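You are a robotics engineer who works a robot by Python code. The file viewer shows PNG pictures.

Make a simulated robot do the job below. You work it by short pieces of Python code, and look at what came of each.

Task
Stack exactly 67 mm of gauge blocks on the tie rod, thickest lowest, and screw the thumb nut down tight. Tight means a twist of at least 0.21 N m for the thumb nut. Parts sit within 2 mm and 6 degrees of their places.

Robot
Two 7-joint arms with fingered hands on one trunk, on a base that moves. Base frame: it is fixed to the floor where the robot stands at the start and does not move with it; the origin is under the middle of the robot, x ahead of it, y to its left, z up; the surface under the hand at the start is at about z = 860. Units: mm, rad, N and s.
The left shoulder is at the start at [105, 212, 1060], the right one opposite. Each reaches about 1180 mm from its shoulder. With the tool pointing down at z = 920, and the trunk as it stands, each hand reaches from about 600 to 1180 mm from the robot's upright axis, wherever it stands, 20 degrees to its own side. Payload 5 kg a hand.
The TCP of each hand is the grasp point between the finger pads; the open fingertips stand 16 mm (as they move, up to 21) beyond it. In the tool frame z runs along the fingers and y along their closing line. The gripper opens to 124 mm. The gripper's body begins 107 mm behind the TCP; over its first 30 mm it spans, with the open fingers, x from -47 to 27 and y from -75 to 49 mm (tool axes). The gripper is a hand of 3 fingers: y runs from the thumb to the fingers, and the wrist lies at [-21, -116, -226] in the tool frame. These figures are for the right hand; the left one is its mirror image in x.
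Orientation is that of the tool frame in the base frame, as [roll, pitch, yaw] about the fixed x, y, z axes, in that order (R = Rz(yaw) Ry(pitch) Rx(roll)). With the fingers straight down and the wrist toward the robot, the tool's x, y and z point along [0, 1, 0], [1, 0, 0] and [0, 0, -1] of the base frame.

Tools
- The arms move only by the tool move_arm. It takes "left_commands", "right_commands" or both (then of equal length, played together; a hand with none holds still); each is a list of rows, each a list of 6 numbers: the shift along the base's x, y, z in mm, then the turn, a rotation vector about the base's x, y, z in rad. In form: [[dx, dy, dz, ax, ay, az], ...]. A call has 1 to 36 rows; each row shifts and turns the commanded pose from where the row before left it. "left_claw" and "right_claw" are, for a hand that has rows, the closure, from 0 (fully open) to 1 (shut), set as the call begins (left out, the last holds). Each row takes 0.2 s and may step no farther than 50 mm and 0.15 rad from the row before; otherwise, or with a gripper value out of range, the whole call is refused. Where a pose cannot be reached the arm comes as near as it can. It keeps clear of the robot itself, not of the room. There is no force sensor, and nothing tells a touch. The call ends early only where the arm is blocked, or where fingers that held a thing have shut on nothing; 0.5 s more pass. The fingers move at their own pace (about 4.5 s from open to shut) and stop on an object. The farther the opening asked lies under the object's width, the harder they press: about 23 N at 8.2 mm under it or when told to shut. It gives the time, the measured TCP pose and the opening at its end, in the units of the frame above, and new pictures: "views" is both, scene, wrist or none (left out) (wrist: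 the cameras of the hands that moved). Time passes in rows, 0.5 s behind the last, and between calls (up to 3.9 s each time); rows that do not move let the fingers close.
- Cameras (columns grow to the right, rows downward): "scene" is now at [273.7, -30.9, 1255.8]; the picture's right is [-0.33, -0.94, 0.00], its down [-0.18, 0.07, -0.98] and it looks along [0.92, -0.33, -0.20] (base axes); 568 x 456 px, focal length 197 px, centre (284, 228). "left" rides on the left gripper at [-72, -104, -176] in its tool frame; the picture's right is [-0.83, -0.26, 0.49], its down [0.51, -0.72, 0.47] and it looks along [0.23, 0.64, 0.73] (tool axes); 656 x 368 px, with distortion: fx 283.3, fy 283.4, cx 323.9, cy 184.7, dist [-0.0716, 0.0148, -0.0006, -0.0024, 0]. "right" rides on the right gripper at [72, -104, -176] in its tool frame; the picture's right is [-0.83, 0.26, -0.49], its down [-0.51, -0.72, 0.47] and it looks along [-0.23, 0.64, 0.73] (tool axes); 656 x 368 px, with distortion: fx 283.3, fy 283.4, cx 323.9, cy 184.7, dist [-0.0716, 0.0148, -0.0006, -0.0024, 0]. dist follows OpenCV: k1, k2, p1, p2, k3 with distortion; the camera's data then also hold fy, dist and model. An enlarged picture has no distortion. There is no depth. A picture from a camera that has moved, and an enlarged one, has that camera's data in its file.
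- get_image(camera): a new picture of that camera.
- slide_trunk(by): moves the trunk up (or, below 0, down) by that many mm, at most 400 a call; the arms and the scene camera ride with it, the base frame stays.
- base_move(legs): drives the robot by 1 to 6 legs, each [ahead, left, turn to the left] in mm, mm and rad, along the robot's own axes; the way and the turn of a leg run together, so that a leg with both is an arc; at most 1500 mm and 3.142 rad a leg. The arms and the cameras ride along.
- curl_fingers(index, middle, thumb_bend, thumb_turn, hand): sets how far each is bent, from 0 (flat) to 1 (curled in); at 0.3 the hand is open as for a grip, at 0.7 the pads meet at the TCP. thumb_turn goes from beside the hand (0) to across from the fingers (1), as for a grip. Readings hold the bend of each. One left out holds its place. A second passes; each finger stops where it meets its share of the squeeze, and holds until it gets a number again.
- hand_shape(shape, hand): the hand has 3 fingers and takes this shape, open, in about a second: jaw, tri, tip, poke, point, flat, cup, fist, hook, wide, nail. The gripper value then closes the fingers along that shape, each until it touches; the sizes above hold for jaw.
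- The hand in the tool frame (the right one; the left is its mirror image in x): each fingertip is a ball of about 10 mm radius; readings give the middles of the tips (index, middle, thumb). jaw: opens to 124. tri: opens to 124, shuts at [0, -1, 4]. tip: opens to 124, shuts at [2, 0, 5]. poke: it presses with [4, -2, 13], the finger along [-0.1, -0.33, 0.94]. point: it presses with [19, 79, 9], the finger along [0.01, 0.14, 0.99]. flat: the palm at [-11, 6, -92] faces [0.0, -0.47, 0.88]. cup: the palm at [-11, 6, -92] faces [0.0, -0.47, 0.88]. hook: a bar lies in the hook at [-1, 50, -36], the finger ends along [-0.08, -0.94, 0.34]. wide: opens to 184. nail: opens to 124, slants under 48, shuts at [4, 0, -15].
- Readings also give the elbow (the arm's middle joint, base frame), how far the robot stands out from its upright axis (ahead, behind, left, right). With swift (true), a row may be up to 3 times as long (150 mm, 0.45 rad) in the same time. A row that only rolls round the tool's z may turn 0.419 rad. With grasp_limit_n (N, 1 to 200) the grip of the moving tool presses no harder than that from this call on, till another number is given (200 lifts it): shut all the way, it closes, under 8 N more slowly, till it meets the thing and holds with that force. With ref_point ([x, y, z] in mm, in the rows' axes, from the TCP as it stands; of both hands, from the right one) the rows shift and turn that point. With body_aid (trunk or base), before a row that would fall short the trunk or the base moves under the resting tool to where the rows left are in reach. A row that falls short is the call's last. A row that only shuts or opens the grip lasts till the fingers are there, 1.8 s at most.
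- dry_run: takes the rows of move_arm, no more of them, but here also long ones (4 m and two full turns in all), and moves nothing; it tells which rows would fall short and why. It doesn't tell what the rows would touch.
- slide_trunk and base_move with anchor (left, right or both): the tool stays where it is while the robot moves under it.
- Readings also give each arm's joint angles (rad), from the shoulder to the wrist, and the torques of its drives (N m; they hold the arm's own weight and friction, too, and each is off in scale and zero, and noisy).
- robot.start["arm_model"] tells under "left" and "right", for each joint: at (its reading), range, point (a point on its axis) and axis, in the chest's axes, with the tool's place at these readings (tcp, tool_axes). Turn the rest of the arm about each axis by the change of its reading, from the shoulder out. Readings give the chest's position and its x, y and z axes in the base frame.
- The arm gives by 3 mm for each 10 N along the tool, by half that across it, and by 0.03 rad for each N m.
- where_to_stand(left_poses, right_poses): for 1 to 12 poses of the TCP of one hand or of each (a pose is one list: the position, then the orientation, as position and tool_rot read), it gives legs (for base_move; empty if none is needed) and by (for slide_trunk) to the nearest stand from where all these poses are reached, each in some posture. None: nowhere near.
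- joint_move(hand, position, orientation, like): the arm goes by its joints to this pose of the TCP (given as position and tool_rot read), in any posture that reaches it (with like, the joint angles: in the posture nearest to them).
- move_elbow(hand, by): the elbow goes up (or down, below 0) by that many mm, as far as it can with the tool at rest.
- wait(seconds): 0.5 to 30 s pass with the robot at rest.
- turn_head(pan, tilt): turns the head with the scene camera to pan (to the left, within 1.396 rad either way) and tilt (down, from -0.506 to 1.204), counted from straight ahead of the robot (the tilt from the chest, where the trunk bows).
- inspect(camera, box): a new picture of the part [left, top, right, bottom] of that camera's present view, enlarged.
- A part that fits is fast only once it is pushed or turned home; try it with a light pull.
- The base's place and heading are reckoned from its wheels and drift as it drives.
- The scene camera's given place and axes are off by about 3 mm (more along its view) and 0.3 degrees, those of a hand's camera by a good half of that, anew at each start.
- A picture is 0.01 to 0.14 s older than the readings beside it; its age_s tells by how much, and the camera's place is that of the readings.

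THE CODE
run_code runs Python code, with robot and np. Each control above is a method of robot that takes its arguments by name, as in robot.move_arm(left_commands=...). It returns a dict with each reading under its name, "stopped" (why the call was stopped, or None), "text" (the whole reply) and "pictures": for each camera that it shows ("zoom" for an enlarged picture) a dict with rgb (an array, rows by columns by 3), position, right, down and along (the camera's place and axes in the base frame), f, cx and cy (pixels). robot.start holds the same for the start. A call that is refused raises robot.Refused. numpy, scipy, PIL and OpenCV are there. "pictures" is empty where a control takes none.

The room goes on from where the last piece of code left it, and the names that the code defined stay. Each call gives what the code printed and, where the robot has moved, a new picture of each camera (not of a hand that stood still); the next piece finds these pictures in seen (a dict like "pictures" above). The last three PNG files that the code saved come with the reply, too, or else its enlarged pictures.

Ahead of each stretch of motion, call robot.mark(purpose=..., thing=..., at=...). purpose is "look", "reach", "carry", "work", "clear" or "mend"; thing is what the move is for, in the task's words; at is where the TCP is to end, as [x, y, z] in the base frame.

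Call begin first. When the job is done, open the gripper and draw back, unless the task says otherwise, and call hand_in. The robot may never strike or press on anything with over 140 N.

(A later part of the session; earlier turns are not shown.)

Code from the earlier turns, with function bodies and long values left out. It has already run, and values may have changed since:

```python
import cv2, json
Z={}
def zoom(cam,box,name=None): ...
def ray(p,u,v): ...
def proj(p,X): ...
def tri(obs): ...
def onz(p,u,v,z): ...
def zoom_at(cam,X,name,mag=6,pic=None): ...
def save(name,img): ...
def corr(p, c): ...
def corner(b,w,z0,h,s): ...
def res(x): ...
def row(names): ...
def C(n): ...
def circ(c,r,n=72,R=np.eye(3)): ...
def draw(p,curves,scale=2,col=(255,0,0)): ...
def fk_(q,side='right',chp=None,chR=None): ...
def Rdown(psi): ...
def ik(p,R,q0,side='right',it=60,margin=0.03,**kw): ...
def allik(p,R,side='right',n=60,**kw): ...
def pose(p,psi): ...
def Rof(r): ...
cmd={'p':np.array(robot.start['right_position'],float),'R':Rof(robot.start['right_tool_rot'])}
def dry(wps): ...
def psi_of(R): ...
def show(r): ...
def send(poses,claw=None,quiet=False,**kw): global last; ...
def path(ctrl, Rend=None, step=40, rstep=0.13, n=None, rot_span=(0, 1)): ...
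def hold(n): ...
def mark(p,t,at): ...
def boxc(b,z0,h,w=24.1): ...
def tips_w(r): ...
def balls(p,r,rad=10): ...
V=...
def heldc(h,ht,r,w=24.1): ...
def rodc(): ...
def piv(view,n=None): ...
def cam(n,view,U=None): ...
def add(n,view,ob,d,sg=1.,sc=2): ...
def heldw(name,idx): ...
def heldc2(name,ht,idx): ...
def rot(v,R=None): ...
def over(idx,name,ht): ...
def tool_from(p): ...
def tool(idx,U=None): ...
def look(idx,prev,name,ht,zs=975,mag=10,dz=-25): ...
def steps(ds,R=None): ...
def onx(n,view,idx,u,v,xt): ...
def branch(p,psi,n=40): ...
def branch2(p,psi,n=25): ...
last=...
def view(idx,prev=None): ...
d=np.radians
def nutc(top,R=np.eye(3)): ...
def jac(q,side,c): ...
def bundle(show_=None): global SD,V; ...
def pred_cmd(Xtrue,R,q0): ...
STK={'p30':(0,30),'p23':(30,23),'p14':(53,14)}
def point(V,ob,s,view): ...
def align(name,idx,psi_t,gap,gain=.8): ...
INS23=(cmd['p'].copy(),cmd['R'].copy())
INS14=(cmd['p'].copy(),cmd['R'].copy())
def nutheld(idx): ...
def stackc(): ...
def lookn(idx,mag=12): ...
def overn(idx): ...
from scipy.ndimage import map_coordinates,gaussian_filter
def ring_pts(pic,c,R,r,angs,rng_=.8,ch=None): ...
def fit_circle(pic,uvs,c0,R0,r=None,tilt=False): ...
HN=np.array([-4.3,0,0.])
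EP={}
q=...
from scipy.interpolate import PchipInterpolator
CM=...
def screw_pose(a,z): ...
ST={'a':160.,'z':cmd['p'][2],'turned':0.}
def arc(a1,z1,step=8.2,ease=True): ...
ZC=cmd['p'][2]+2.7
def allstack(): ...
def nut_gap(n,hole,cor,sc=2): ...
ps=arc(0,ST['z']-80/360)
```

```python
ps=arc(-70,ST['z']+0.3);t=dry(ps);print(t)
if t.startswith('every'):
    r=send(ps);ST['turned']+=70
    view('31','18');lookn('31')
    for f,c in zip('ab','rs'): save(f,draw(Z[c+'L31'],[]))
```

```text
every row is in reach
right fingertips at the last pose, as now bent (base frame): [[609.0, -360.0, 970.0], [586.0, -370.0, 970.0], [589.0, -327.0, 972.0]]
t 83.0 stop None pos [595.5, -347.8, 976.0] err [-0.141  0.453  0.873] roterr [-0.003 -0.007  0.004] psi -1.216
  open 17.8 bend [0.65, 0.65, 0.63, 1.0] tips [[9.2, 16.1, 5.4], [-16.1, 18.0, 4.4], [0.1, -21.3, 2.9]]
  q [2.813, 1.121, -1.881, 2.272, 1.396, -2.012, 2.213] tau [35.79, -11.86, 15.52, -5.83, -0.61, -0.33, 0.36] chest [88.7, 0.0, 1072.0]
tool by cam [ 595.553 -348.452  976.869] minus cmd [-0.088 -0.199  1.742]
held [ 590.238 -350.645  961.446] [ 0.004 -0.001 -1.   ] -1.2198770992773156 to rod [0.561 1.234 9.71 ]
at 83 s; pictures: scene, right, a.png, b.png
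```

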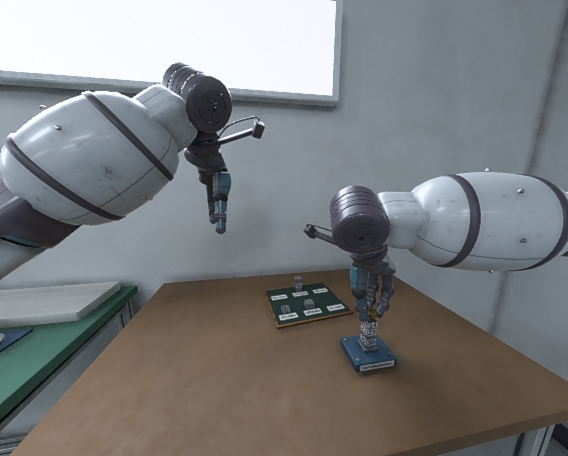

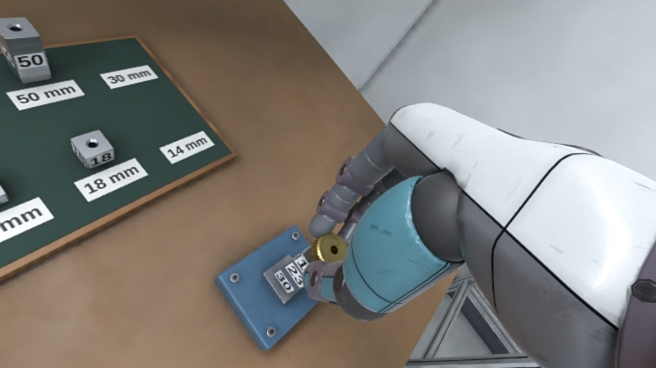

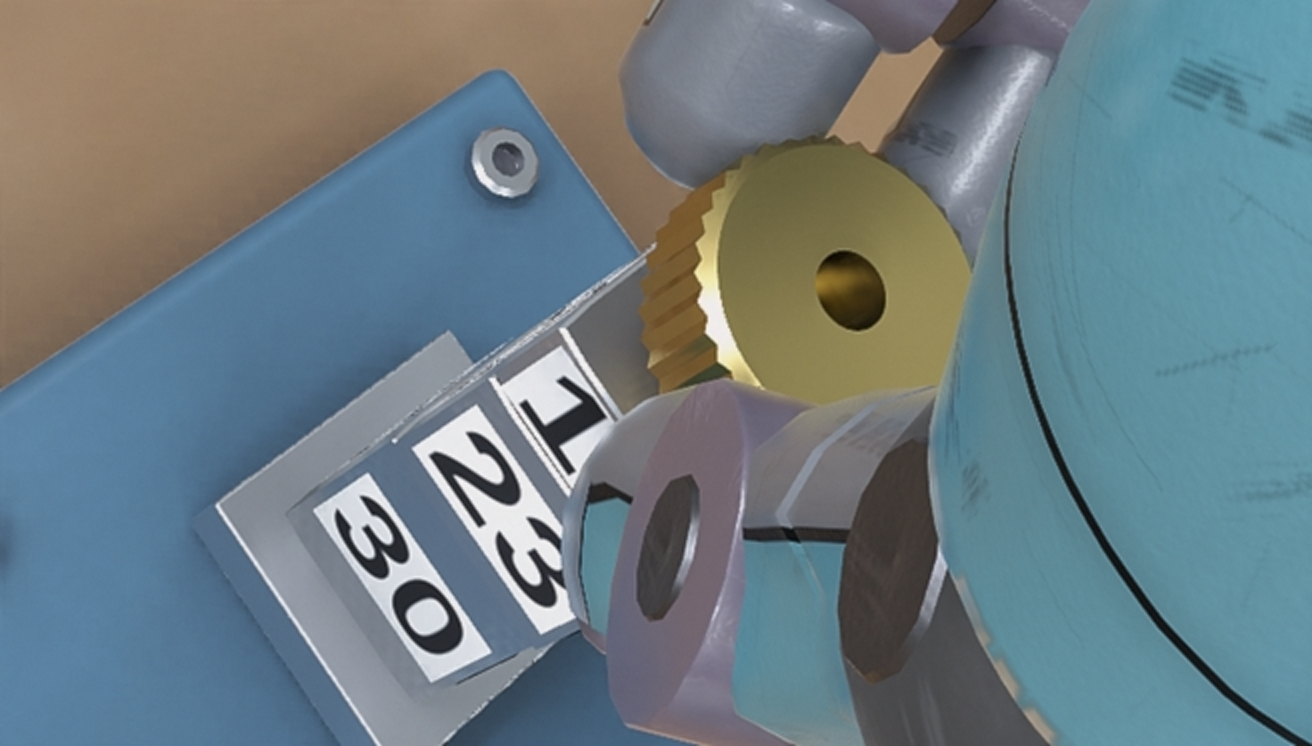

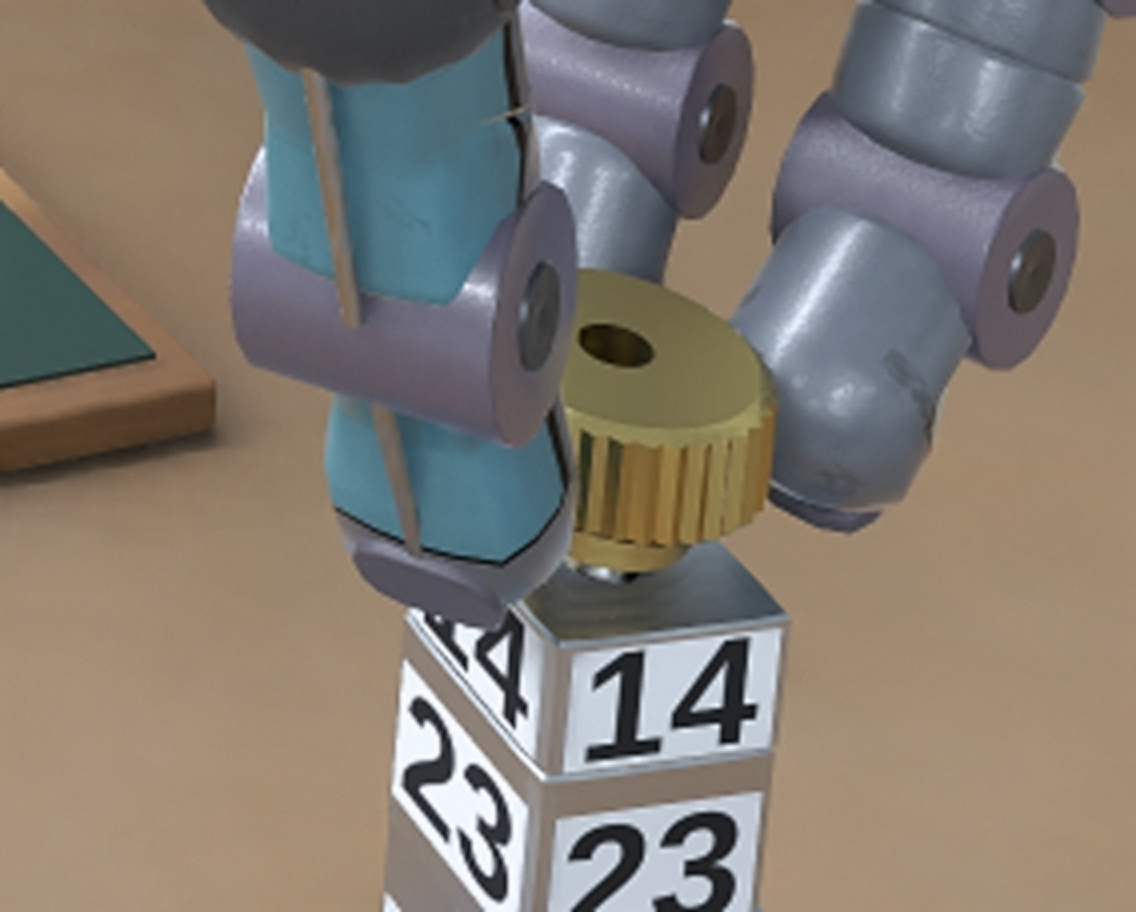

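```python
def scene_meas(tag,show=True):
    pic=zoom_at('scene',[591,-350,960],'sM'+tag,mag=16);return meas('sM'+tag)
def warp_face(pic,k,face):
    b=V[k];z0=V['rod'][4]+STK[k][0];h=STK[k][1]
    a,zz=np.meshgrid(np.linspace(1,-1,241),np.linspace(h,0,int(h*10)+1));c,s=np.cos(b[2]),np.sin(b[2])
    lx,ly=(-12+0*a,12*a) if face==0 else (12*a,12+0*a)
    X=np.stack([b[0]+c*lx-s*ly,b[1]+s*lx+c*ly,z0+zz],-1).reshape(-1,3);uv=proj(pic,X).reshape(*a.shape,2).astype(np.float32)-.5
    return cv2.remap(cv2.cvtColor(pic['rgb'],cv2.COLOR_RGB2GRAY),uv[...,0],uv[...,1],cv2.INTER_CUBIC).astype(np.float32)
REF=warp_face(corr(Z['sL24'],V['cs']),'p23',0)
def meas(n):
    pic=corr(Z[n],V['cs']);w=warp_face(pic,'p23',0);T=REF[15:120,15:-15]
    m=cv2.matchTemplate(w[:140],T,cv2.TM_CCOEFF_NORMED);m=cv2.resize(m,None,fx=10,fy=10,interpolation=cv2.INTER_CUBIC);_,mx,_,loc=cv2.minMaxLoc(m)
    dz=-((loc[1]+.5)/10-.5-15)/10
    zt=V['rod'][4]+67;g=pic['rgb'].astype(float).mean(2);best=None
    for z in np.arange(-1.5,6.5,.03):
        for lat in np.arange(-.9,.91,.15):
            c=np.array([V['rod'][0]+.707*lat,V['rod'][1]+.707*lat,zt+18+z])
            uv=proj(pic,np.vstack([circ(c,3.05,40),circ(c,3.75,40)]));v=map_coordinates(g,[uv[:,1]-.5,uv[:,0]-.5],order=1);sc=(v[40:]-v[:40]).mean()
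            if best is None or sc>best[0]:best=(sc,z,lat)
    print(n,'gap',round(best[1]-dz,2),'lat',round(best[2],2),'score',round(best[0]),'ref',round(dz,2),round(mx,2));return best[1]-dz
for n in ['sL29','sL30','sL31']:meas(n)
A0,A1=85,-63
def zfree(): return ZC+1.0-ST['turned']/360*PITCH
PITCH=1.0
def regrip(force=12,a=A0):
    mark('reach','thumb nut',screw_pose(a,zfree())[0])
    r=send(hold(1),claw=0.72,quiet=True)
    if r['stopped']:return False
    r=send(arc(a,zfree()),quiet=True)
    if r['stopped']:return False
    show(r);scene_meas('o%d'%ST['turned'])
    r=send(hold(1),claw=1.0,grasp_limit_n=force)
    return not r['stopped']
def stroke(a=A1):
    da=ST['a']-a;mark('work','thumb nut',screw_pose(a,ST['z']-da/360*PITCH)[0])
    r=send(arc(a,ST['z']-da/360*PITCH));ST['turned']+=da
    print('turned',ST['turned']);return not r['stopped']
def rz(tag,mag=6):
    zoom('right',[328-328//mag-8,250-184//mag,328+328//mag-8,250+184//mag],'rM'+tag);return draw(Z['rM'+tag],[])
if regrip():
    save('a',rz('a'))
    stroke();scene_meas('b');save('b',rz('b'));save('c',draw(Z['sMb'],[]))
```

```text
sL29 gap 4.46 lat -0.45 score 114 ref 0.23 1.0
sL30 gap 4.14 lat -0.3 score 94 ref 0.24 1.0
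sL31 gap 4.03 lat -0.45 score 66 ref 0.17 1.0
t 88.9 stop None pos [586.4, -348.4, 976.0] err [-1.023  0.925 -0.933] roterr [ 0.004 -0.001  0.007] psi 1.493
  open 35.5 bend [0.59, 0.58, 0.58, 1.0] tips [[8.4, 27.1, 4.5], [-15.1, 28.5, 5.3], [0.4, -28.5, 3.0]]
  q [2.44, 1.382, -1.501, 1.955, 2.218, -1.401, -0.881] tau [34.36, -4.94, 20.03, -3.68, 0.84, 0.29, 0.34] chest [88.7, 0.1, 1072.5]
sMo230 gap 3.94 lat -0.3 score 111 ref 0.27 1.0
t 90.5 stop None pos [586.1, -348.9, 976.0] err [-1.323  0.425 -0.933] roterr [0.002 0.001 0.006] psi 1.492
  open 16.5 bend [0.66, 0.64, 0.63, 1.0] tips [[9.1, 16.4, 4.4], [-15.3, 18.4, 4.4], [-0.2, -21.7, 3.7]]
  q [2.44, 1.384, -1.501, 1.957, 2.217, -1.403, -0.88] tau [34.81, -5.13, 21.02, -3.71, 1.01, 0.65, 0.39] chest [88.8, 0.1, 1072.5]
t 94.8 stop None pos [595.4, -347.1, 976.6] err [-0.031  0.686  0.078] roterr [-0.001 -0.001 -0.001] psi -1.099
  open 15.7 bend [0.66, 0.64, 0.64, 1.0] tips [[9.1, 16.4, 4.4], [-15.6, 18.2, 4.7], [1.0, -21.1, 3.6]]
  q [2.714, 1.161, -1.752, 2.297, 1.333, -2.012, 2.077] tau [38.85, -10.63, 19.46, -7.03, -1.97, -0.16, 0.49] chest [90.1, -0.2, 1071.7]
turned 378.0
sMb gap 3.06 lat 0.75 score 42 ref 0.42 0.99
at 95 s; pictures: scene, right, rMb.png, b.png, c.png
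```

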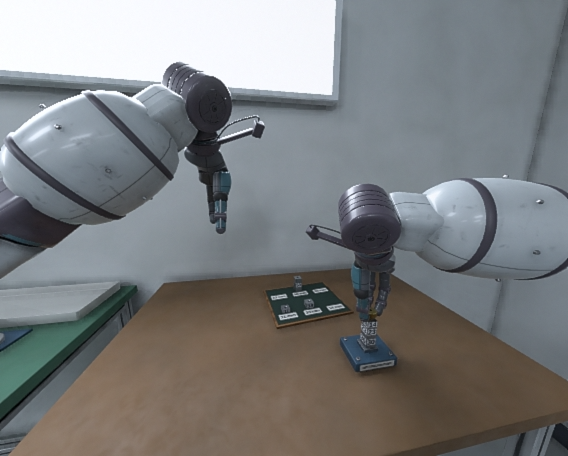

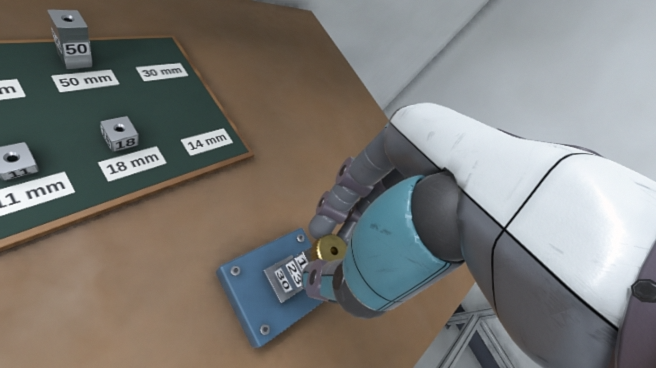

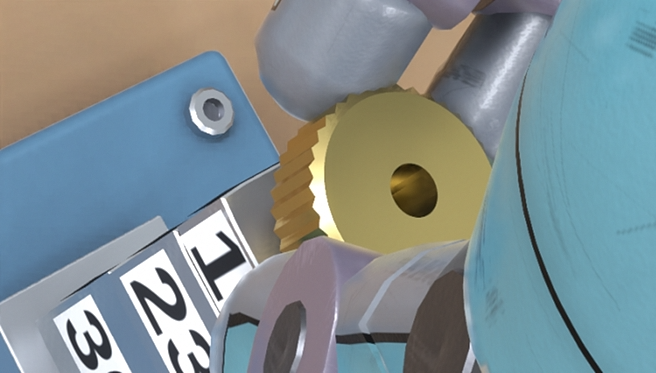

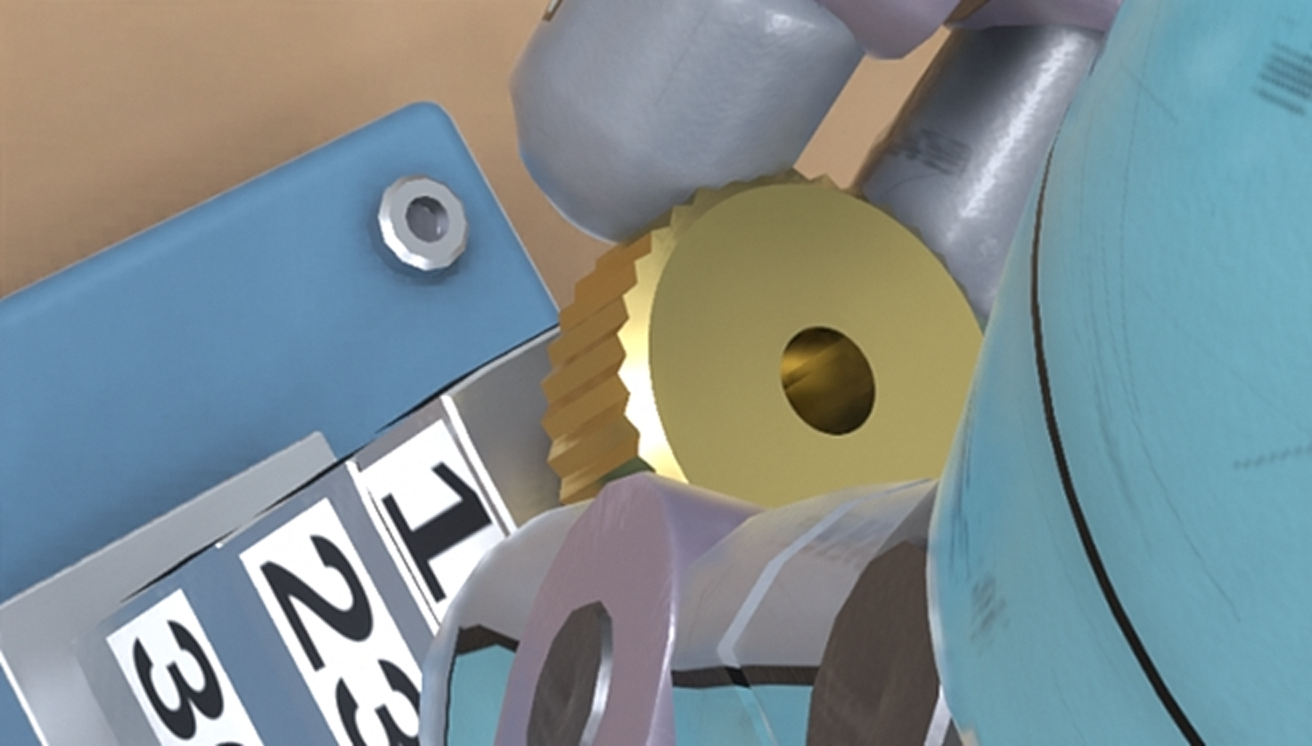

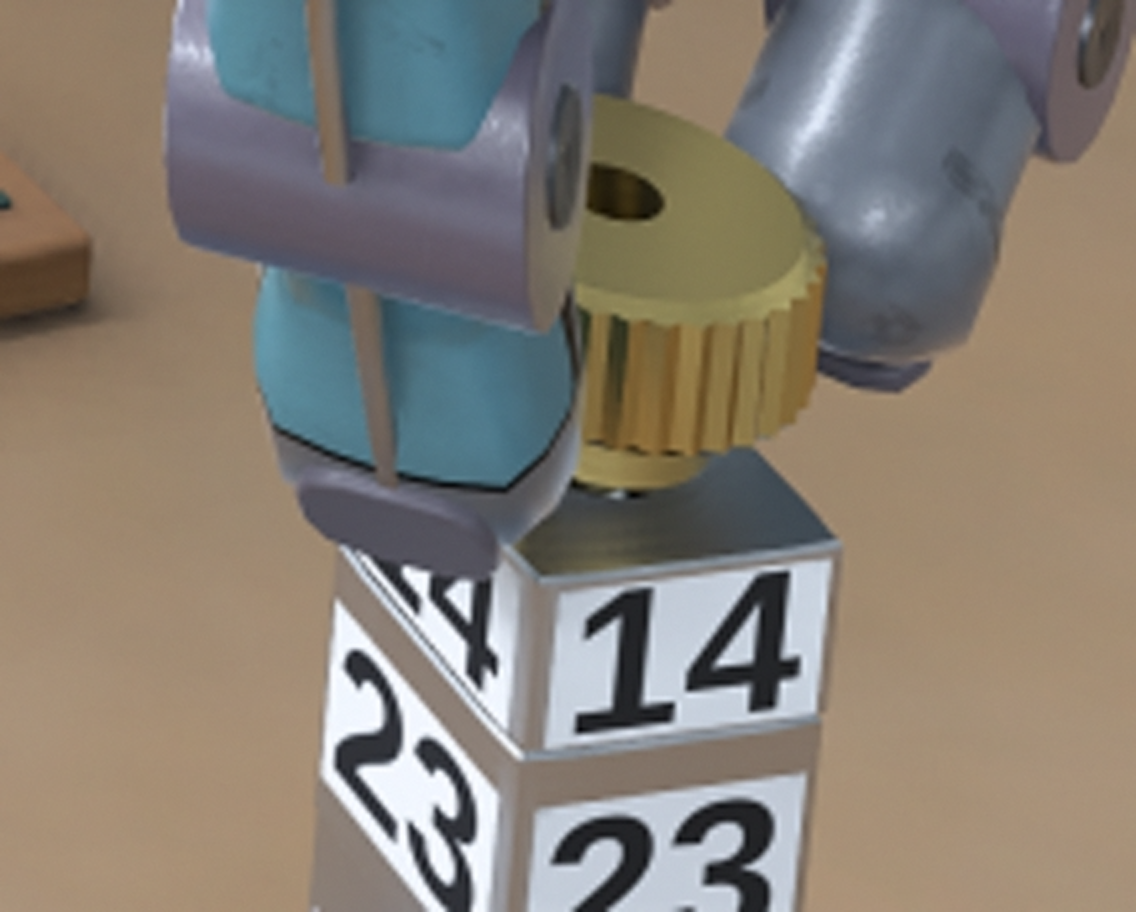

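```python
for i in range(3):
    if not regrip():break
    if not stroke():break
scene_meas('b');save('b',rz('b'));save('c',draw(Z['sMb'],[]));save('a',draw(Z['sMo%d'%(ST['turned']-148)],[]))
```

```text
t 100.8 stop None pos [587.2, -348.2, 977.4] err [-0.223  1.125  0.878] roterr [ 0.004 -0.002  0.001] psi 1.487
  open 32.8 bend [0.58, 0.59, 0.6, 1.0] tips [[7.9, 27.2, 4.8], [-15.7, 26.7, 5.1], [0.1, -27.7, 4.0]]
  q [2.484, 1.386, -1.55, 1.957, 2.222, -1.391, -0.883] tau [33.27, -7.2, 19.59, -4.0, 0.72, 0.31, 0.36] chest [88.1, 0.6, 1073.8]
sMo378 gap 3.4 lat 0.0 score 105 ref 0.33 0.99
t 102.1 stop None pos [586.8, -348.7, 977.1] err [-0.623  0.625  0.578] roterr [ 0.004 -0.    -0.001] psi 1.485
  open 17.6 bend [0.65, 0.64, 0.63, 1.0] tips [[9.0, 15.6, 4.7], [-15.7, 19.4, 5.9], [0.0, -21.2, 2.7]]
  q [2.484, 1.386, -1.55, 1.958, 2.222, -1.391, -0.881] tau [35.26, -6.56, 20.18, -4.55, 0.98, 0.63, 0.31] chest [88.0, 0.3, 1073.8]
t 106.6 stop None pos [595.8, -348.3, 976.2] err [ 0.369 -0.514  0.09 ] roterr [0.001 0.004 0.002] psi -1.096
  open 18.3 bend [0.66, 0.64, 0.63, 1.0] tips [[9.1, 15.5, 4.5], [-15.0, 19.3, 3.7], [1.4, -21.0, 3.5]]
  q [2.719, 1.159, -1.759, 2.292, 1.34, -2.009, 2.075] tau [36.02, -10.81, 17.42, -5.78, -1.23, -0.51, 0.28] chest [89.1, -0.3, 1073.0]
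turned 526.0
t 112.4 stop None pos [587.8, -349.0, 977.5] err [0.377 0.325 1.39 ] roterr [ 0.003 -0.     0.01 ] psi 1.496
  open 35.4 bend [0.59, 0.59, 0.58, 1.0] tips [[7.8, 27.1, 4.9], [-16.7, 27.1, 4.8], [0.8, -29.1, 3.6]]
  q [2.517, 1.381, -1.583, 1.953, 2.229, -1.395, -0.89] tau [33.78, -6.74, 20.16, -3.77, 0.91, 0.48, 0.41] chest [89.0, -0.2, 1073.2]
sMo526 gap 3.05 lat -0.15 score 105 ref 0.34 0.99
t 113.8 stop None pos [586.8, -348.8, 976.1] err [-0.623  0.525 -0.01 ] roterr [-0.     0.     0.006] psi 1.492
  open 20.2 bend [0.66, 0.65, 0.62, 1.0] tips [[7.4, 16.3, 5.1], [-15.5, 18.2, 4.4], [0.6, -22.0, 3.0]]
  q [2.517, 1.384, -1.583, 1.957, 2.225, -1.391, -0.887] tau [34.42, -7.47, 20.22, -4.45, 0.96, 0.46, 0.4] chest [88.7, -0.4, 1073.2]
t 118.3 stop None pos [595.1, -347.1, 975.7] err [-0.331  0.686  0.001] roterr [ 0.003 -0.007  0.001] psi -1.097
  open 19.0 bend [0.66, 0.65, 0.63, 1.0] tips [[9.1, 16.2, 4.6], [-15.5, 18.2, 4.4], [0.6, -22.0, 3.0]]
  q [2.707, 1.164, -1.751, 2.299, 1.33, -2.007, 2.077] tau [36.89, -9.73, 17.08, -6.28, -1.36, -0.49, 0.34] chest [89.7, 0.2, 1072.4]
turned 674.0
t 124.1 stop None pos [587.3, -348.8, 977.3] err [-0.123  0.525  1.601] roterr [ 0.007 -0.004  0.009] psi 1.495
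  open 35.2 bend [0.59, 0.59, 0.59, 1.0] tips [[8.8, 26.4, 4.9], [-16.4, 27.3, 3.9], [0.2, -28.0, 2.9]]
  q [2.417, 1.384, -1.484, 1.957, 2.215, -1.398, -0.887] tau [34.74, -4.65, 19.85, -3.25, 0.86, 0.38, 0.44] chest [87.8, -0.4, 1076.1]
sMo674 gap 2.86 lat -0.3 score 106 ref 0.06 1.0
t 125.8 stop None pos [586.9, -348.8, 977.0] err [-0.523  0.525  1.301] roterr [ 0.004 -0.002  0.008] psi 1.494
  open 20.8 bend [0.67, 0.65, 0.62, 1.0] tips [[8.5, 14.8, 4.9], [-15.3, 17.8, 4.7], [0.3, -22.7, 3.2]]
  q [2.417, 1.386, -1.484, 1.958, 2.215, -1.398, -0.885] tau [35.03, -3.85, 20.22, -4.34, 0.58, 0.28, 0.49] chest [87.9, -0.5, 1076.1]
t 130.3 stop None pos [597.2, -346.9, 976.4] err [1.769 0.886 1.112] roterr [-0.001 -0.003 -0.001] psi -1.099
  open 19.8 bend [0.66, 0.65, 0.62, 1.0] tips [[9.0, 16.6, 5.6], [-15.7, 17.5, 4.3], [-0.2, -21.9, 3.6]]
  q [2.712, 1.161, -1.749, 2.295, 1.337, -2.014, 2.079] tau [38.9, -10.16, 18.27, -5.83, -1.08, -0.85, 0.38] chest [89.6, -0.9, 1070.6]
turned 822.0
sMb gap 2.29 lat 0.0 score 46 ref 0.27 0.99
at 130 s; pictures: scene, right, b.png, c.png, a.png
```

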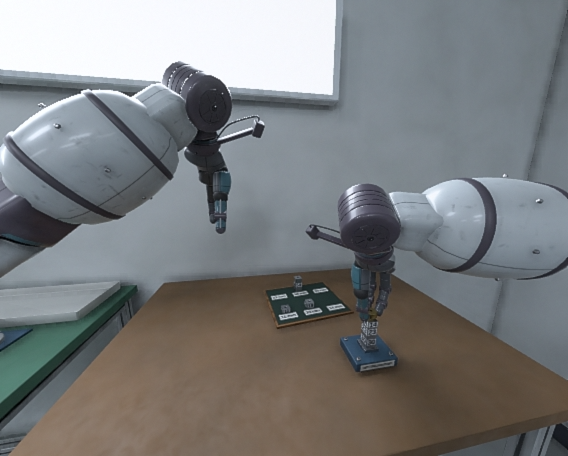

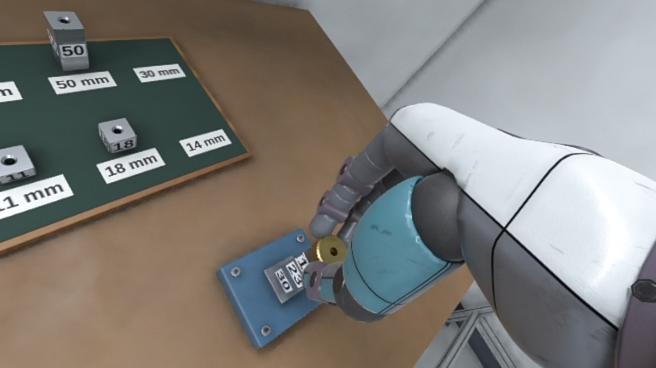

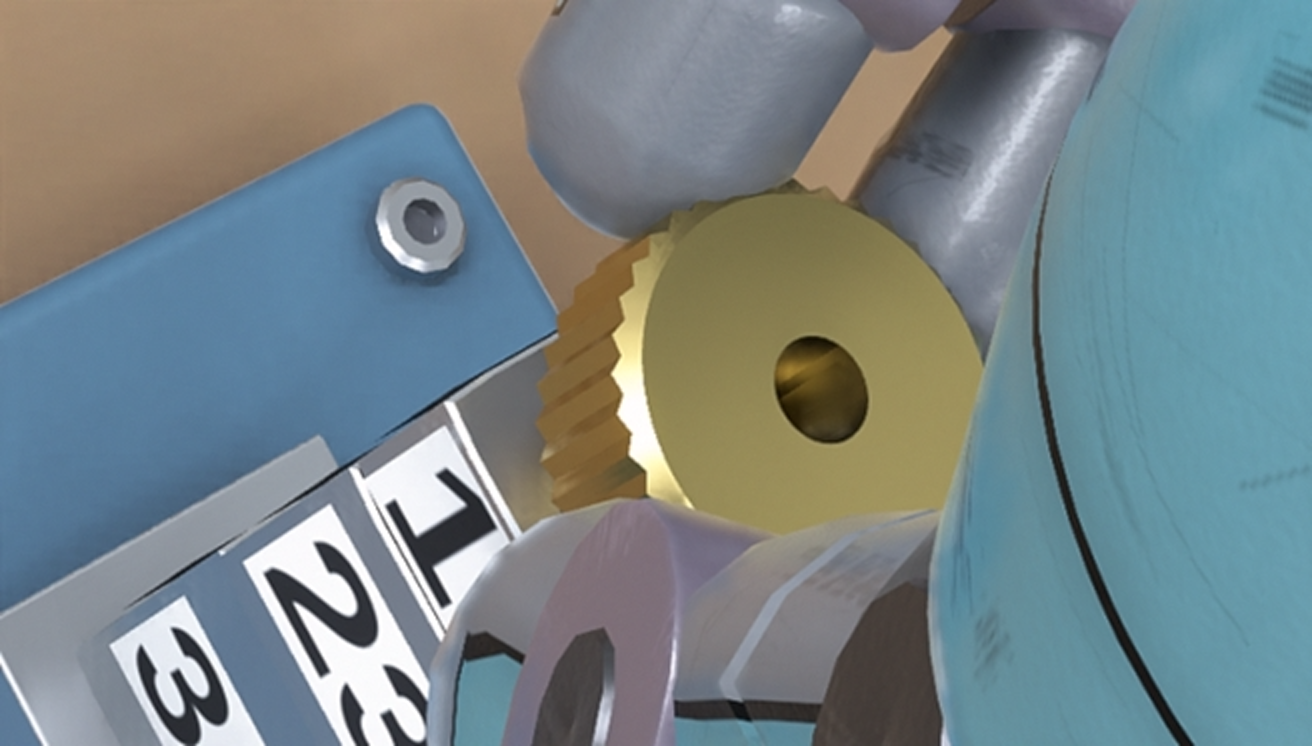

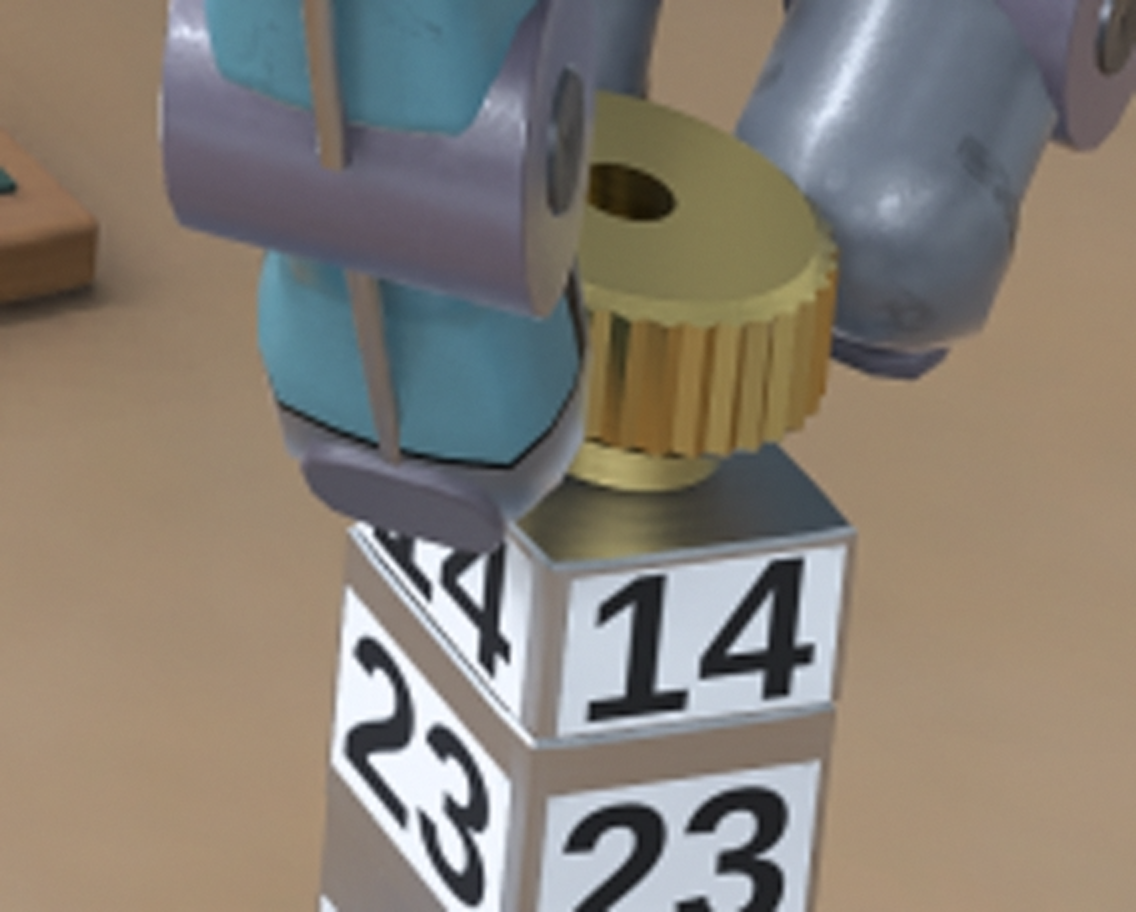

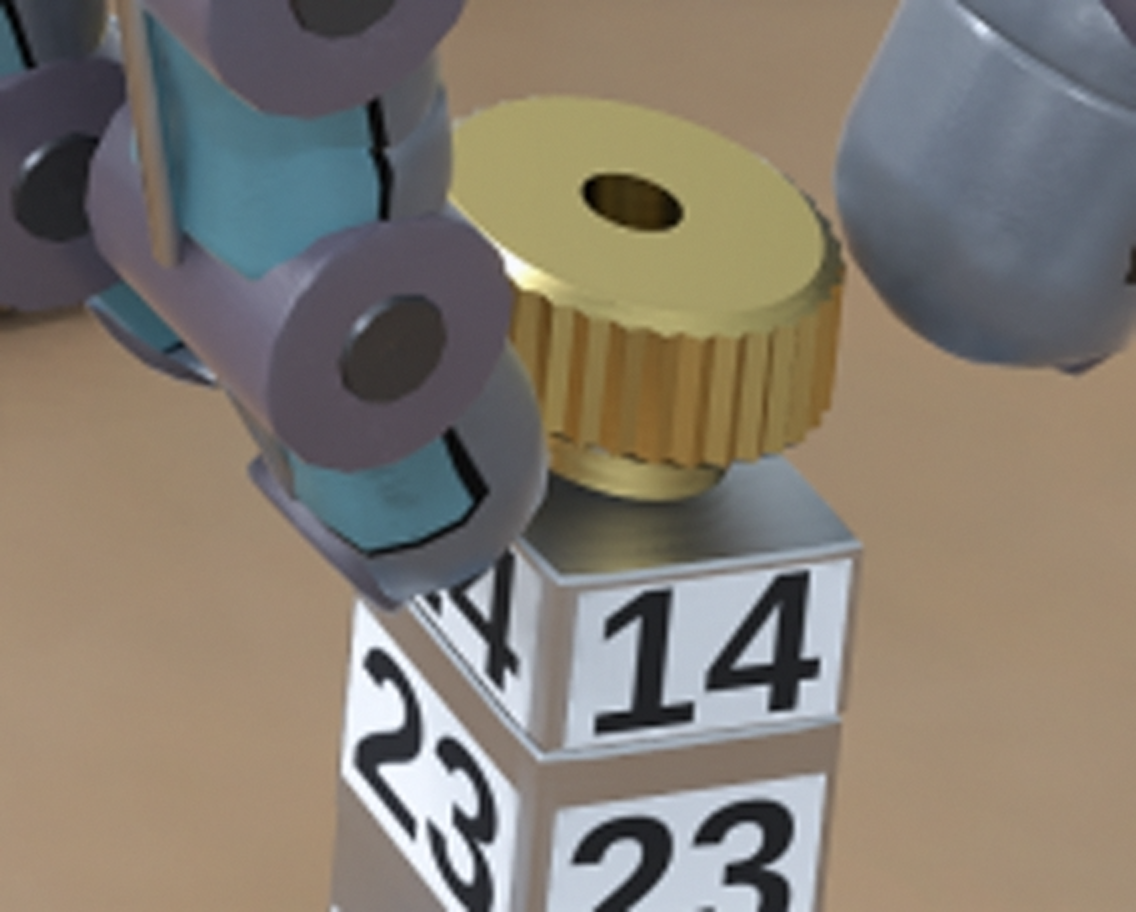

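```python
print(robot.get_image(camera='scene').keys())
def zfree(): return ZC+0.2-ST['turned']/360*PITCH
for i in range(3):
    if not regrip():break
    if not stroke():break
scene_meas('b');save('b',rz('b'));save('c',draw(Z['sMb'],[]));save('a',draw(Z['sMo%d'%(ST['turned']-148)],[]))
```

```text
dict_keys(['stopped', 'text', 'taken', 'pictures'])
t 136.2 stop None pos [587.1, -349.0, 976.5] err [-0.323  0.325  2.012] roterr [ 0.005 -0.003  0.005] psi 1.491
  open 34.1 bend [0.59, 0.59, 0.6, 1.0] tips [[8.0, 26.9, 5.0], [-16.3, 26.8, 5.2], [1.2, -28.3, 3.3]]
  q [2.466, 1.384, -1.529, 1.957, 2.22, -1.396, -0.883] tau [34.48, -6.16, 20.13, -3.17, 0.71, 0.25, 0.26] chest [88.9, 0.0, 1072.8]
sMo822 gap 2.37 lat -0.45 score 108 ref 0.24 1.0
t 138.1 stop None pos [587.6, -347.7, 976.8] err [0.177 1.625 2.312] roterr [ 0.003 -0.001  0.004] psi 1.49
  open 20.8 bend [0.67, 0.66, 0.61, 1.0] tips [[8.6, 14.6, 3.9], [-16.0, 16.3, 5.0], [-0.3, -23.6, 3.1]]
  q [2.466, 1.384, -1.531, 1.958, 2.218, -1.395, -0.881] tau [34.76, -4.68, 19.37, -4.93, 0.6, 0.07, 0.38] chest [89.0, 0.3, 1072.8]
t 142.5 stop None pos [596.8, -349.3, 976.7] err [ 1.369 -1.514  2.623] roterr [-0.003 -0.005  0.001] psi -1.097
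  open 19.4 bend [0.67, 0.66, 0.61, 1.0] tips [[8.2, 14.6, 3.2], [-16.0, 16.3, 5.0], [-0.3, -23.6, 3.1]]
  q [2.717, 1.162, -1.754, 2.295, 1.332, -2.012, 2.075] tau [37.7, -10.36, 17.57, -5.03, -0.79, -0.65, 0.34] chest [89.5, 0.2, 1072.0]
turned 970.0
t 148.6 stop None pos [588.2, -349.8, 976.4] err [ 0.777 -0.475  2.323] roterr [ 0.005 -0.008  0.01 ] psi 1.496
  open 36.7 bend [0.59, 0.59, 0.58, 1.0] tips [[9.7, 28.3, 4.8], [-15.2, 27.8, 4.9], [0.4, -27.7, 3.2]]
  q [2.459, 1.386, -1.517, 1.957, 2.22, -1.398, -0.888] tau [34.54, -6.38, 19.07, -4.6, 0.82, 0.27, 0.41] chest [89.1, -0.0, 1071.5]
sMo970 gap 2.02 lat -0.45 score 108 ref 0.23 0.99
t 150.3 stop None pos [587.7, -349.5, 976.0] err [ 0.277 -0.175  1.923] roterr [ 0.004 -0.004  0.007] psi 1.493
  open 21.0 bend [0.66, 0.64, 0.62, 1.0] tips [[8.9, 15.6, 4.2], [-14.9, 18.8, 5.2], [-0.8, -21.8, 2.5]]
  q [2.463, 1.386, -1.532, 1.958, 2.218, -1.393, -0.888] tau [33.27, -6.65, 19.91, -3.21, 1.06, 0.52, 0.45] chest [87.6, -1.1, 1074.0]
t 154.9 stop None pos [596.2, -346.3, 977.3] err [0.769 1.486 3.634] roterr [0.    0.003 0.004] psi -1.094
  open 18.7 bend [0.66, 0.64, 0.63, 1.0] tips [[9.4, 15.8, 5.8], [-14.9, 18.8, 5.2], [-1.1, -21.9, 2.3]]
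  q [2.705, 1.161, -1.745, 2.293, 1.335, -2.014, 2.075] tau [36.17, -9.83, 16.53, -4.63, -0.67, -0.73, 0.19] chest [89.6, -0.3, 1072.9]
turned 1118.0
t 160.8 stop None pos [587.1, -348.7, 977.9] err [-0.323  0.625  4.234] roterr [0.007 0.001 0.007] psi 1.493
  open 35.4 bend [0.59, 0.59, 0.58, 1.0] tips [[8.3, 26.8, 5.7], [-15.1, 27.5, 5.4], [0.0, -28.2, 2.4]]
  q [2.457, 1.384, -1.52, 1.953, 2.225, -1.4, -0.887] tau [33.9, -5.86, 19.93, -3.27, 0.78, 0.27, 0.49] chest [89.2, -0.2, 1073.3]
sMo1118 gap 1.3 lat 0.15 score 100 ref 0.38 0.99
t 162.4 stop None pos [586.8, -348.4, 978.0] err [-0.623  0.925  4.334] roterr [0.007 0.003 0.006] psi 1.492
  open 17.4 bend [0.66, 0.65, 0.63, 1.0] tips [[8.5, 15.7, 4.7], [-16.0, 16.6, 4.5], [0.7, -22.1, 4.3]]
  q [2.457, 1.384, -1.52, 1.955, 2.224, -1.4, -0.885] tau [34.66, -5.25, 19.61, -3.96, 0.56, 0.4, 0.34] chest [87.7, -0.5, 1072.6]
t 167.0 stop None pos [595.2, -348.1, 976.8] err [-0.231 -0.314  3.545] roterr [-0.003  0.002  0.008] psi -1.09
  open 17.6 bend [0.66, 0.65, 0.63, 1.0] tips [[8.5, 15.7, 4.7], [-16.0, 16.6, 4.5], [0.5, -21.4, 3.0]]
  q [2.712, 1.162, -1.754, 2.297, 1.332, -2.011, 2.072] tau [37.79, -10.3, 17.16, -6.32, -1.28, -0.52, 0.31] chest [88.2, -0.9, 1072.5]
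turned 1266.0
sMb gap 1.08 lat -0.3 score 38 ref 0.33 1.0
at 167 s; pictures: scene, b.png, c.png, a.png
```

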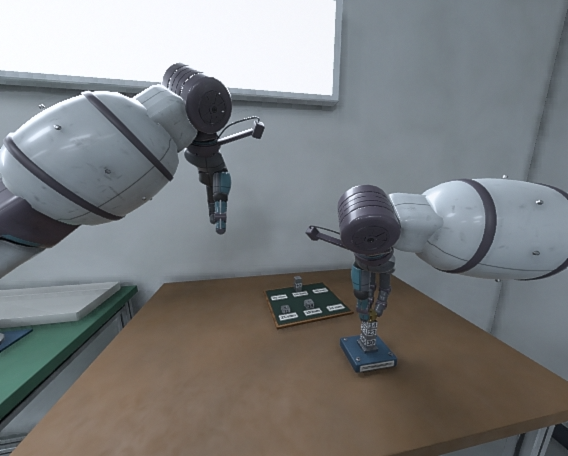

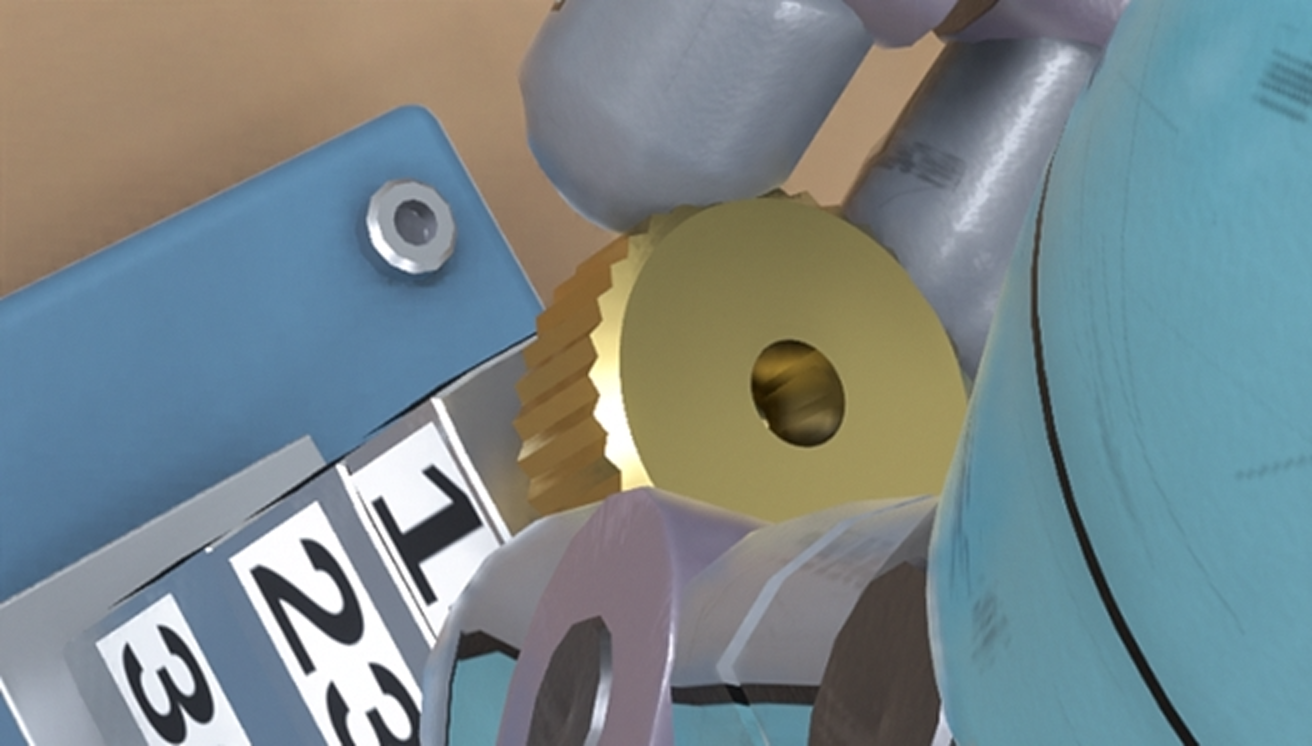

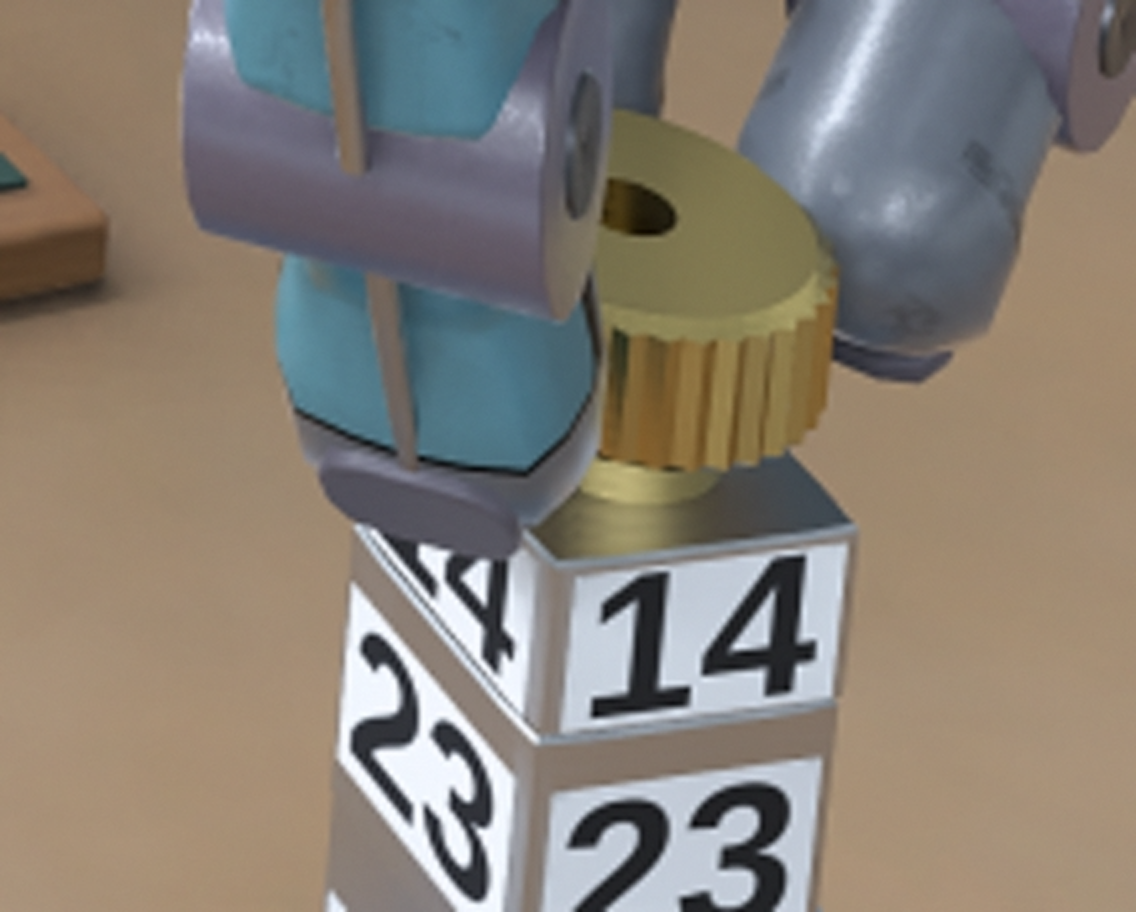

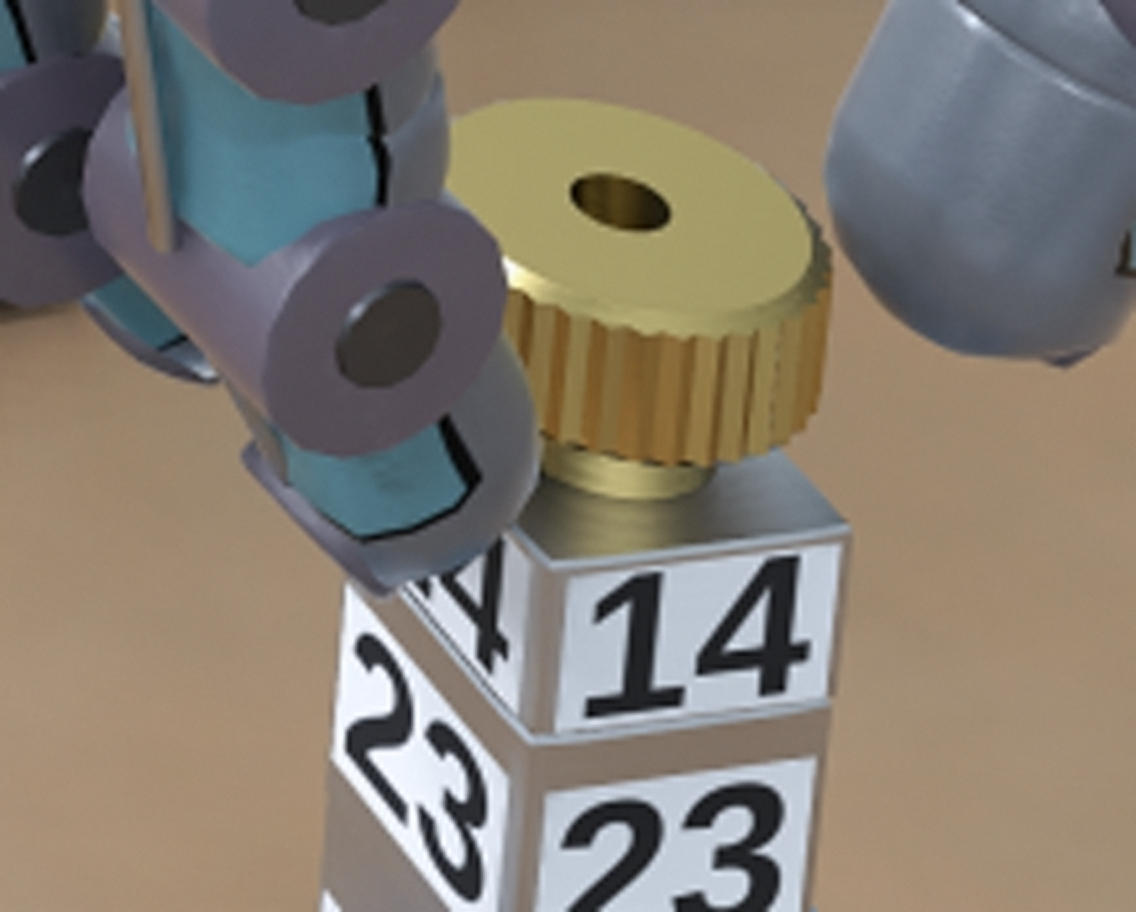

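```python
cmd['p']=cmd['p']+[0,0,3.2];ST['z']=cmd['p'][2]
def arc(a1,z1,step=8.2):
    a0,z0=ST['a'],ST['z'];dz=round(z1-z0,1)
    for m in range(1,37):
        w=np.minimum(1,np.minimum(np.arange(1,m+1),np.arange(m,0,-1))/2.)
        s=np.cumsum(w)/w.sum()
        if w.max()/w.sum()*abs(a1-a0)<=step:break
    k=max(1,min(m,int(abs(dz)/.8)));i0=(m-k)//2
    out=[screw_pose(a0+(a1-a0)*b,z0+round(dz*np.clip((i+1-i0)/k,0,1),1)) for i,b in enumerate(s)]
    ST.update(a=a1,z=z0+dz);return out
def zfree(): return ZC-0.1-ST['turned']/360*PITCH
print(ST,zfree())
regrip(force=18)
scene_meas('b');save('b',rz('b'));save('c',draw(Z['sMb'],[]));save('a',draw(Z['sMo%d'%(ST['turned'])],[]))
```

```text
{'a': -63, 'z': np.float64(976.4548760334957), 'turned': 1266.0} 972.9548760334957
t 173.0 stop None pos [586.4, -349.1, 973.8] err [-1.023  0.225  0.845] roterr [ 0.007 -0.005  0.003] psi 1.489
  open 36.1 bend [0.59, 0.59, 0.59, 1.0] tips [[9.0, 26.8, 4.1], [-14.6, 26.2, 4.2], [0.0, -28.4, 4.1]]
  q [2.463, 1.389, -1.534, 1.962, 2.217, -1.386, -0.887] tau [34.48, -7.17, 19.41, -4.02, 0.76, 0.38, 0.39] chest [87.5, -0.6, 1072.8]
sMo1266 gap 1.18 lat -0.45 score 101 ref 0.27 1.0
t 174.9 stop None pos [586.7, -348.3, 972.4] err [-0.723  1.025 -0.555] roterr [ 0.007 -0.003  0.002] psi 1.488
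  open 17.9 bend [0.67, 0.65, 0.62, 1.0] tips [[9.3, 15.2, 5.4], [-15.9, 16.9, 5.2], [0.8, -21.8, 3.3]]
  q [2.463, 1.389, -1.534, 1.963, 2.217, -1.384, -0.885] tau [34.73, -5.3, 20.59, -5.06, 0.52, 0.42, 0.29] chest [87.7, -0.6, 1072.8]
sMb gap 0.93 lat 0.0 score 77 ref 0.42 1.0
at 175 s; pictures: scene, right, b.png, c.png, a.png
```

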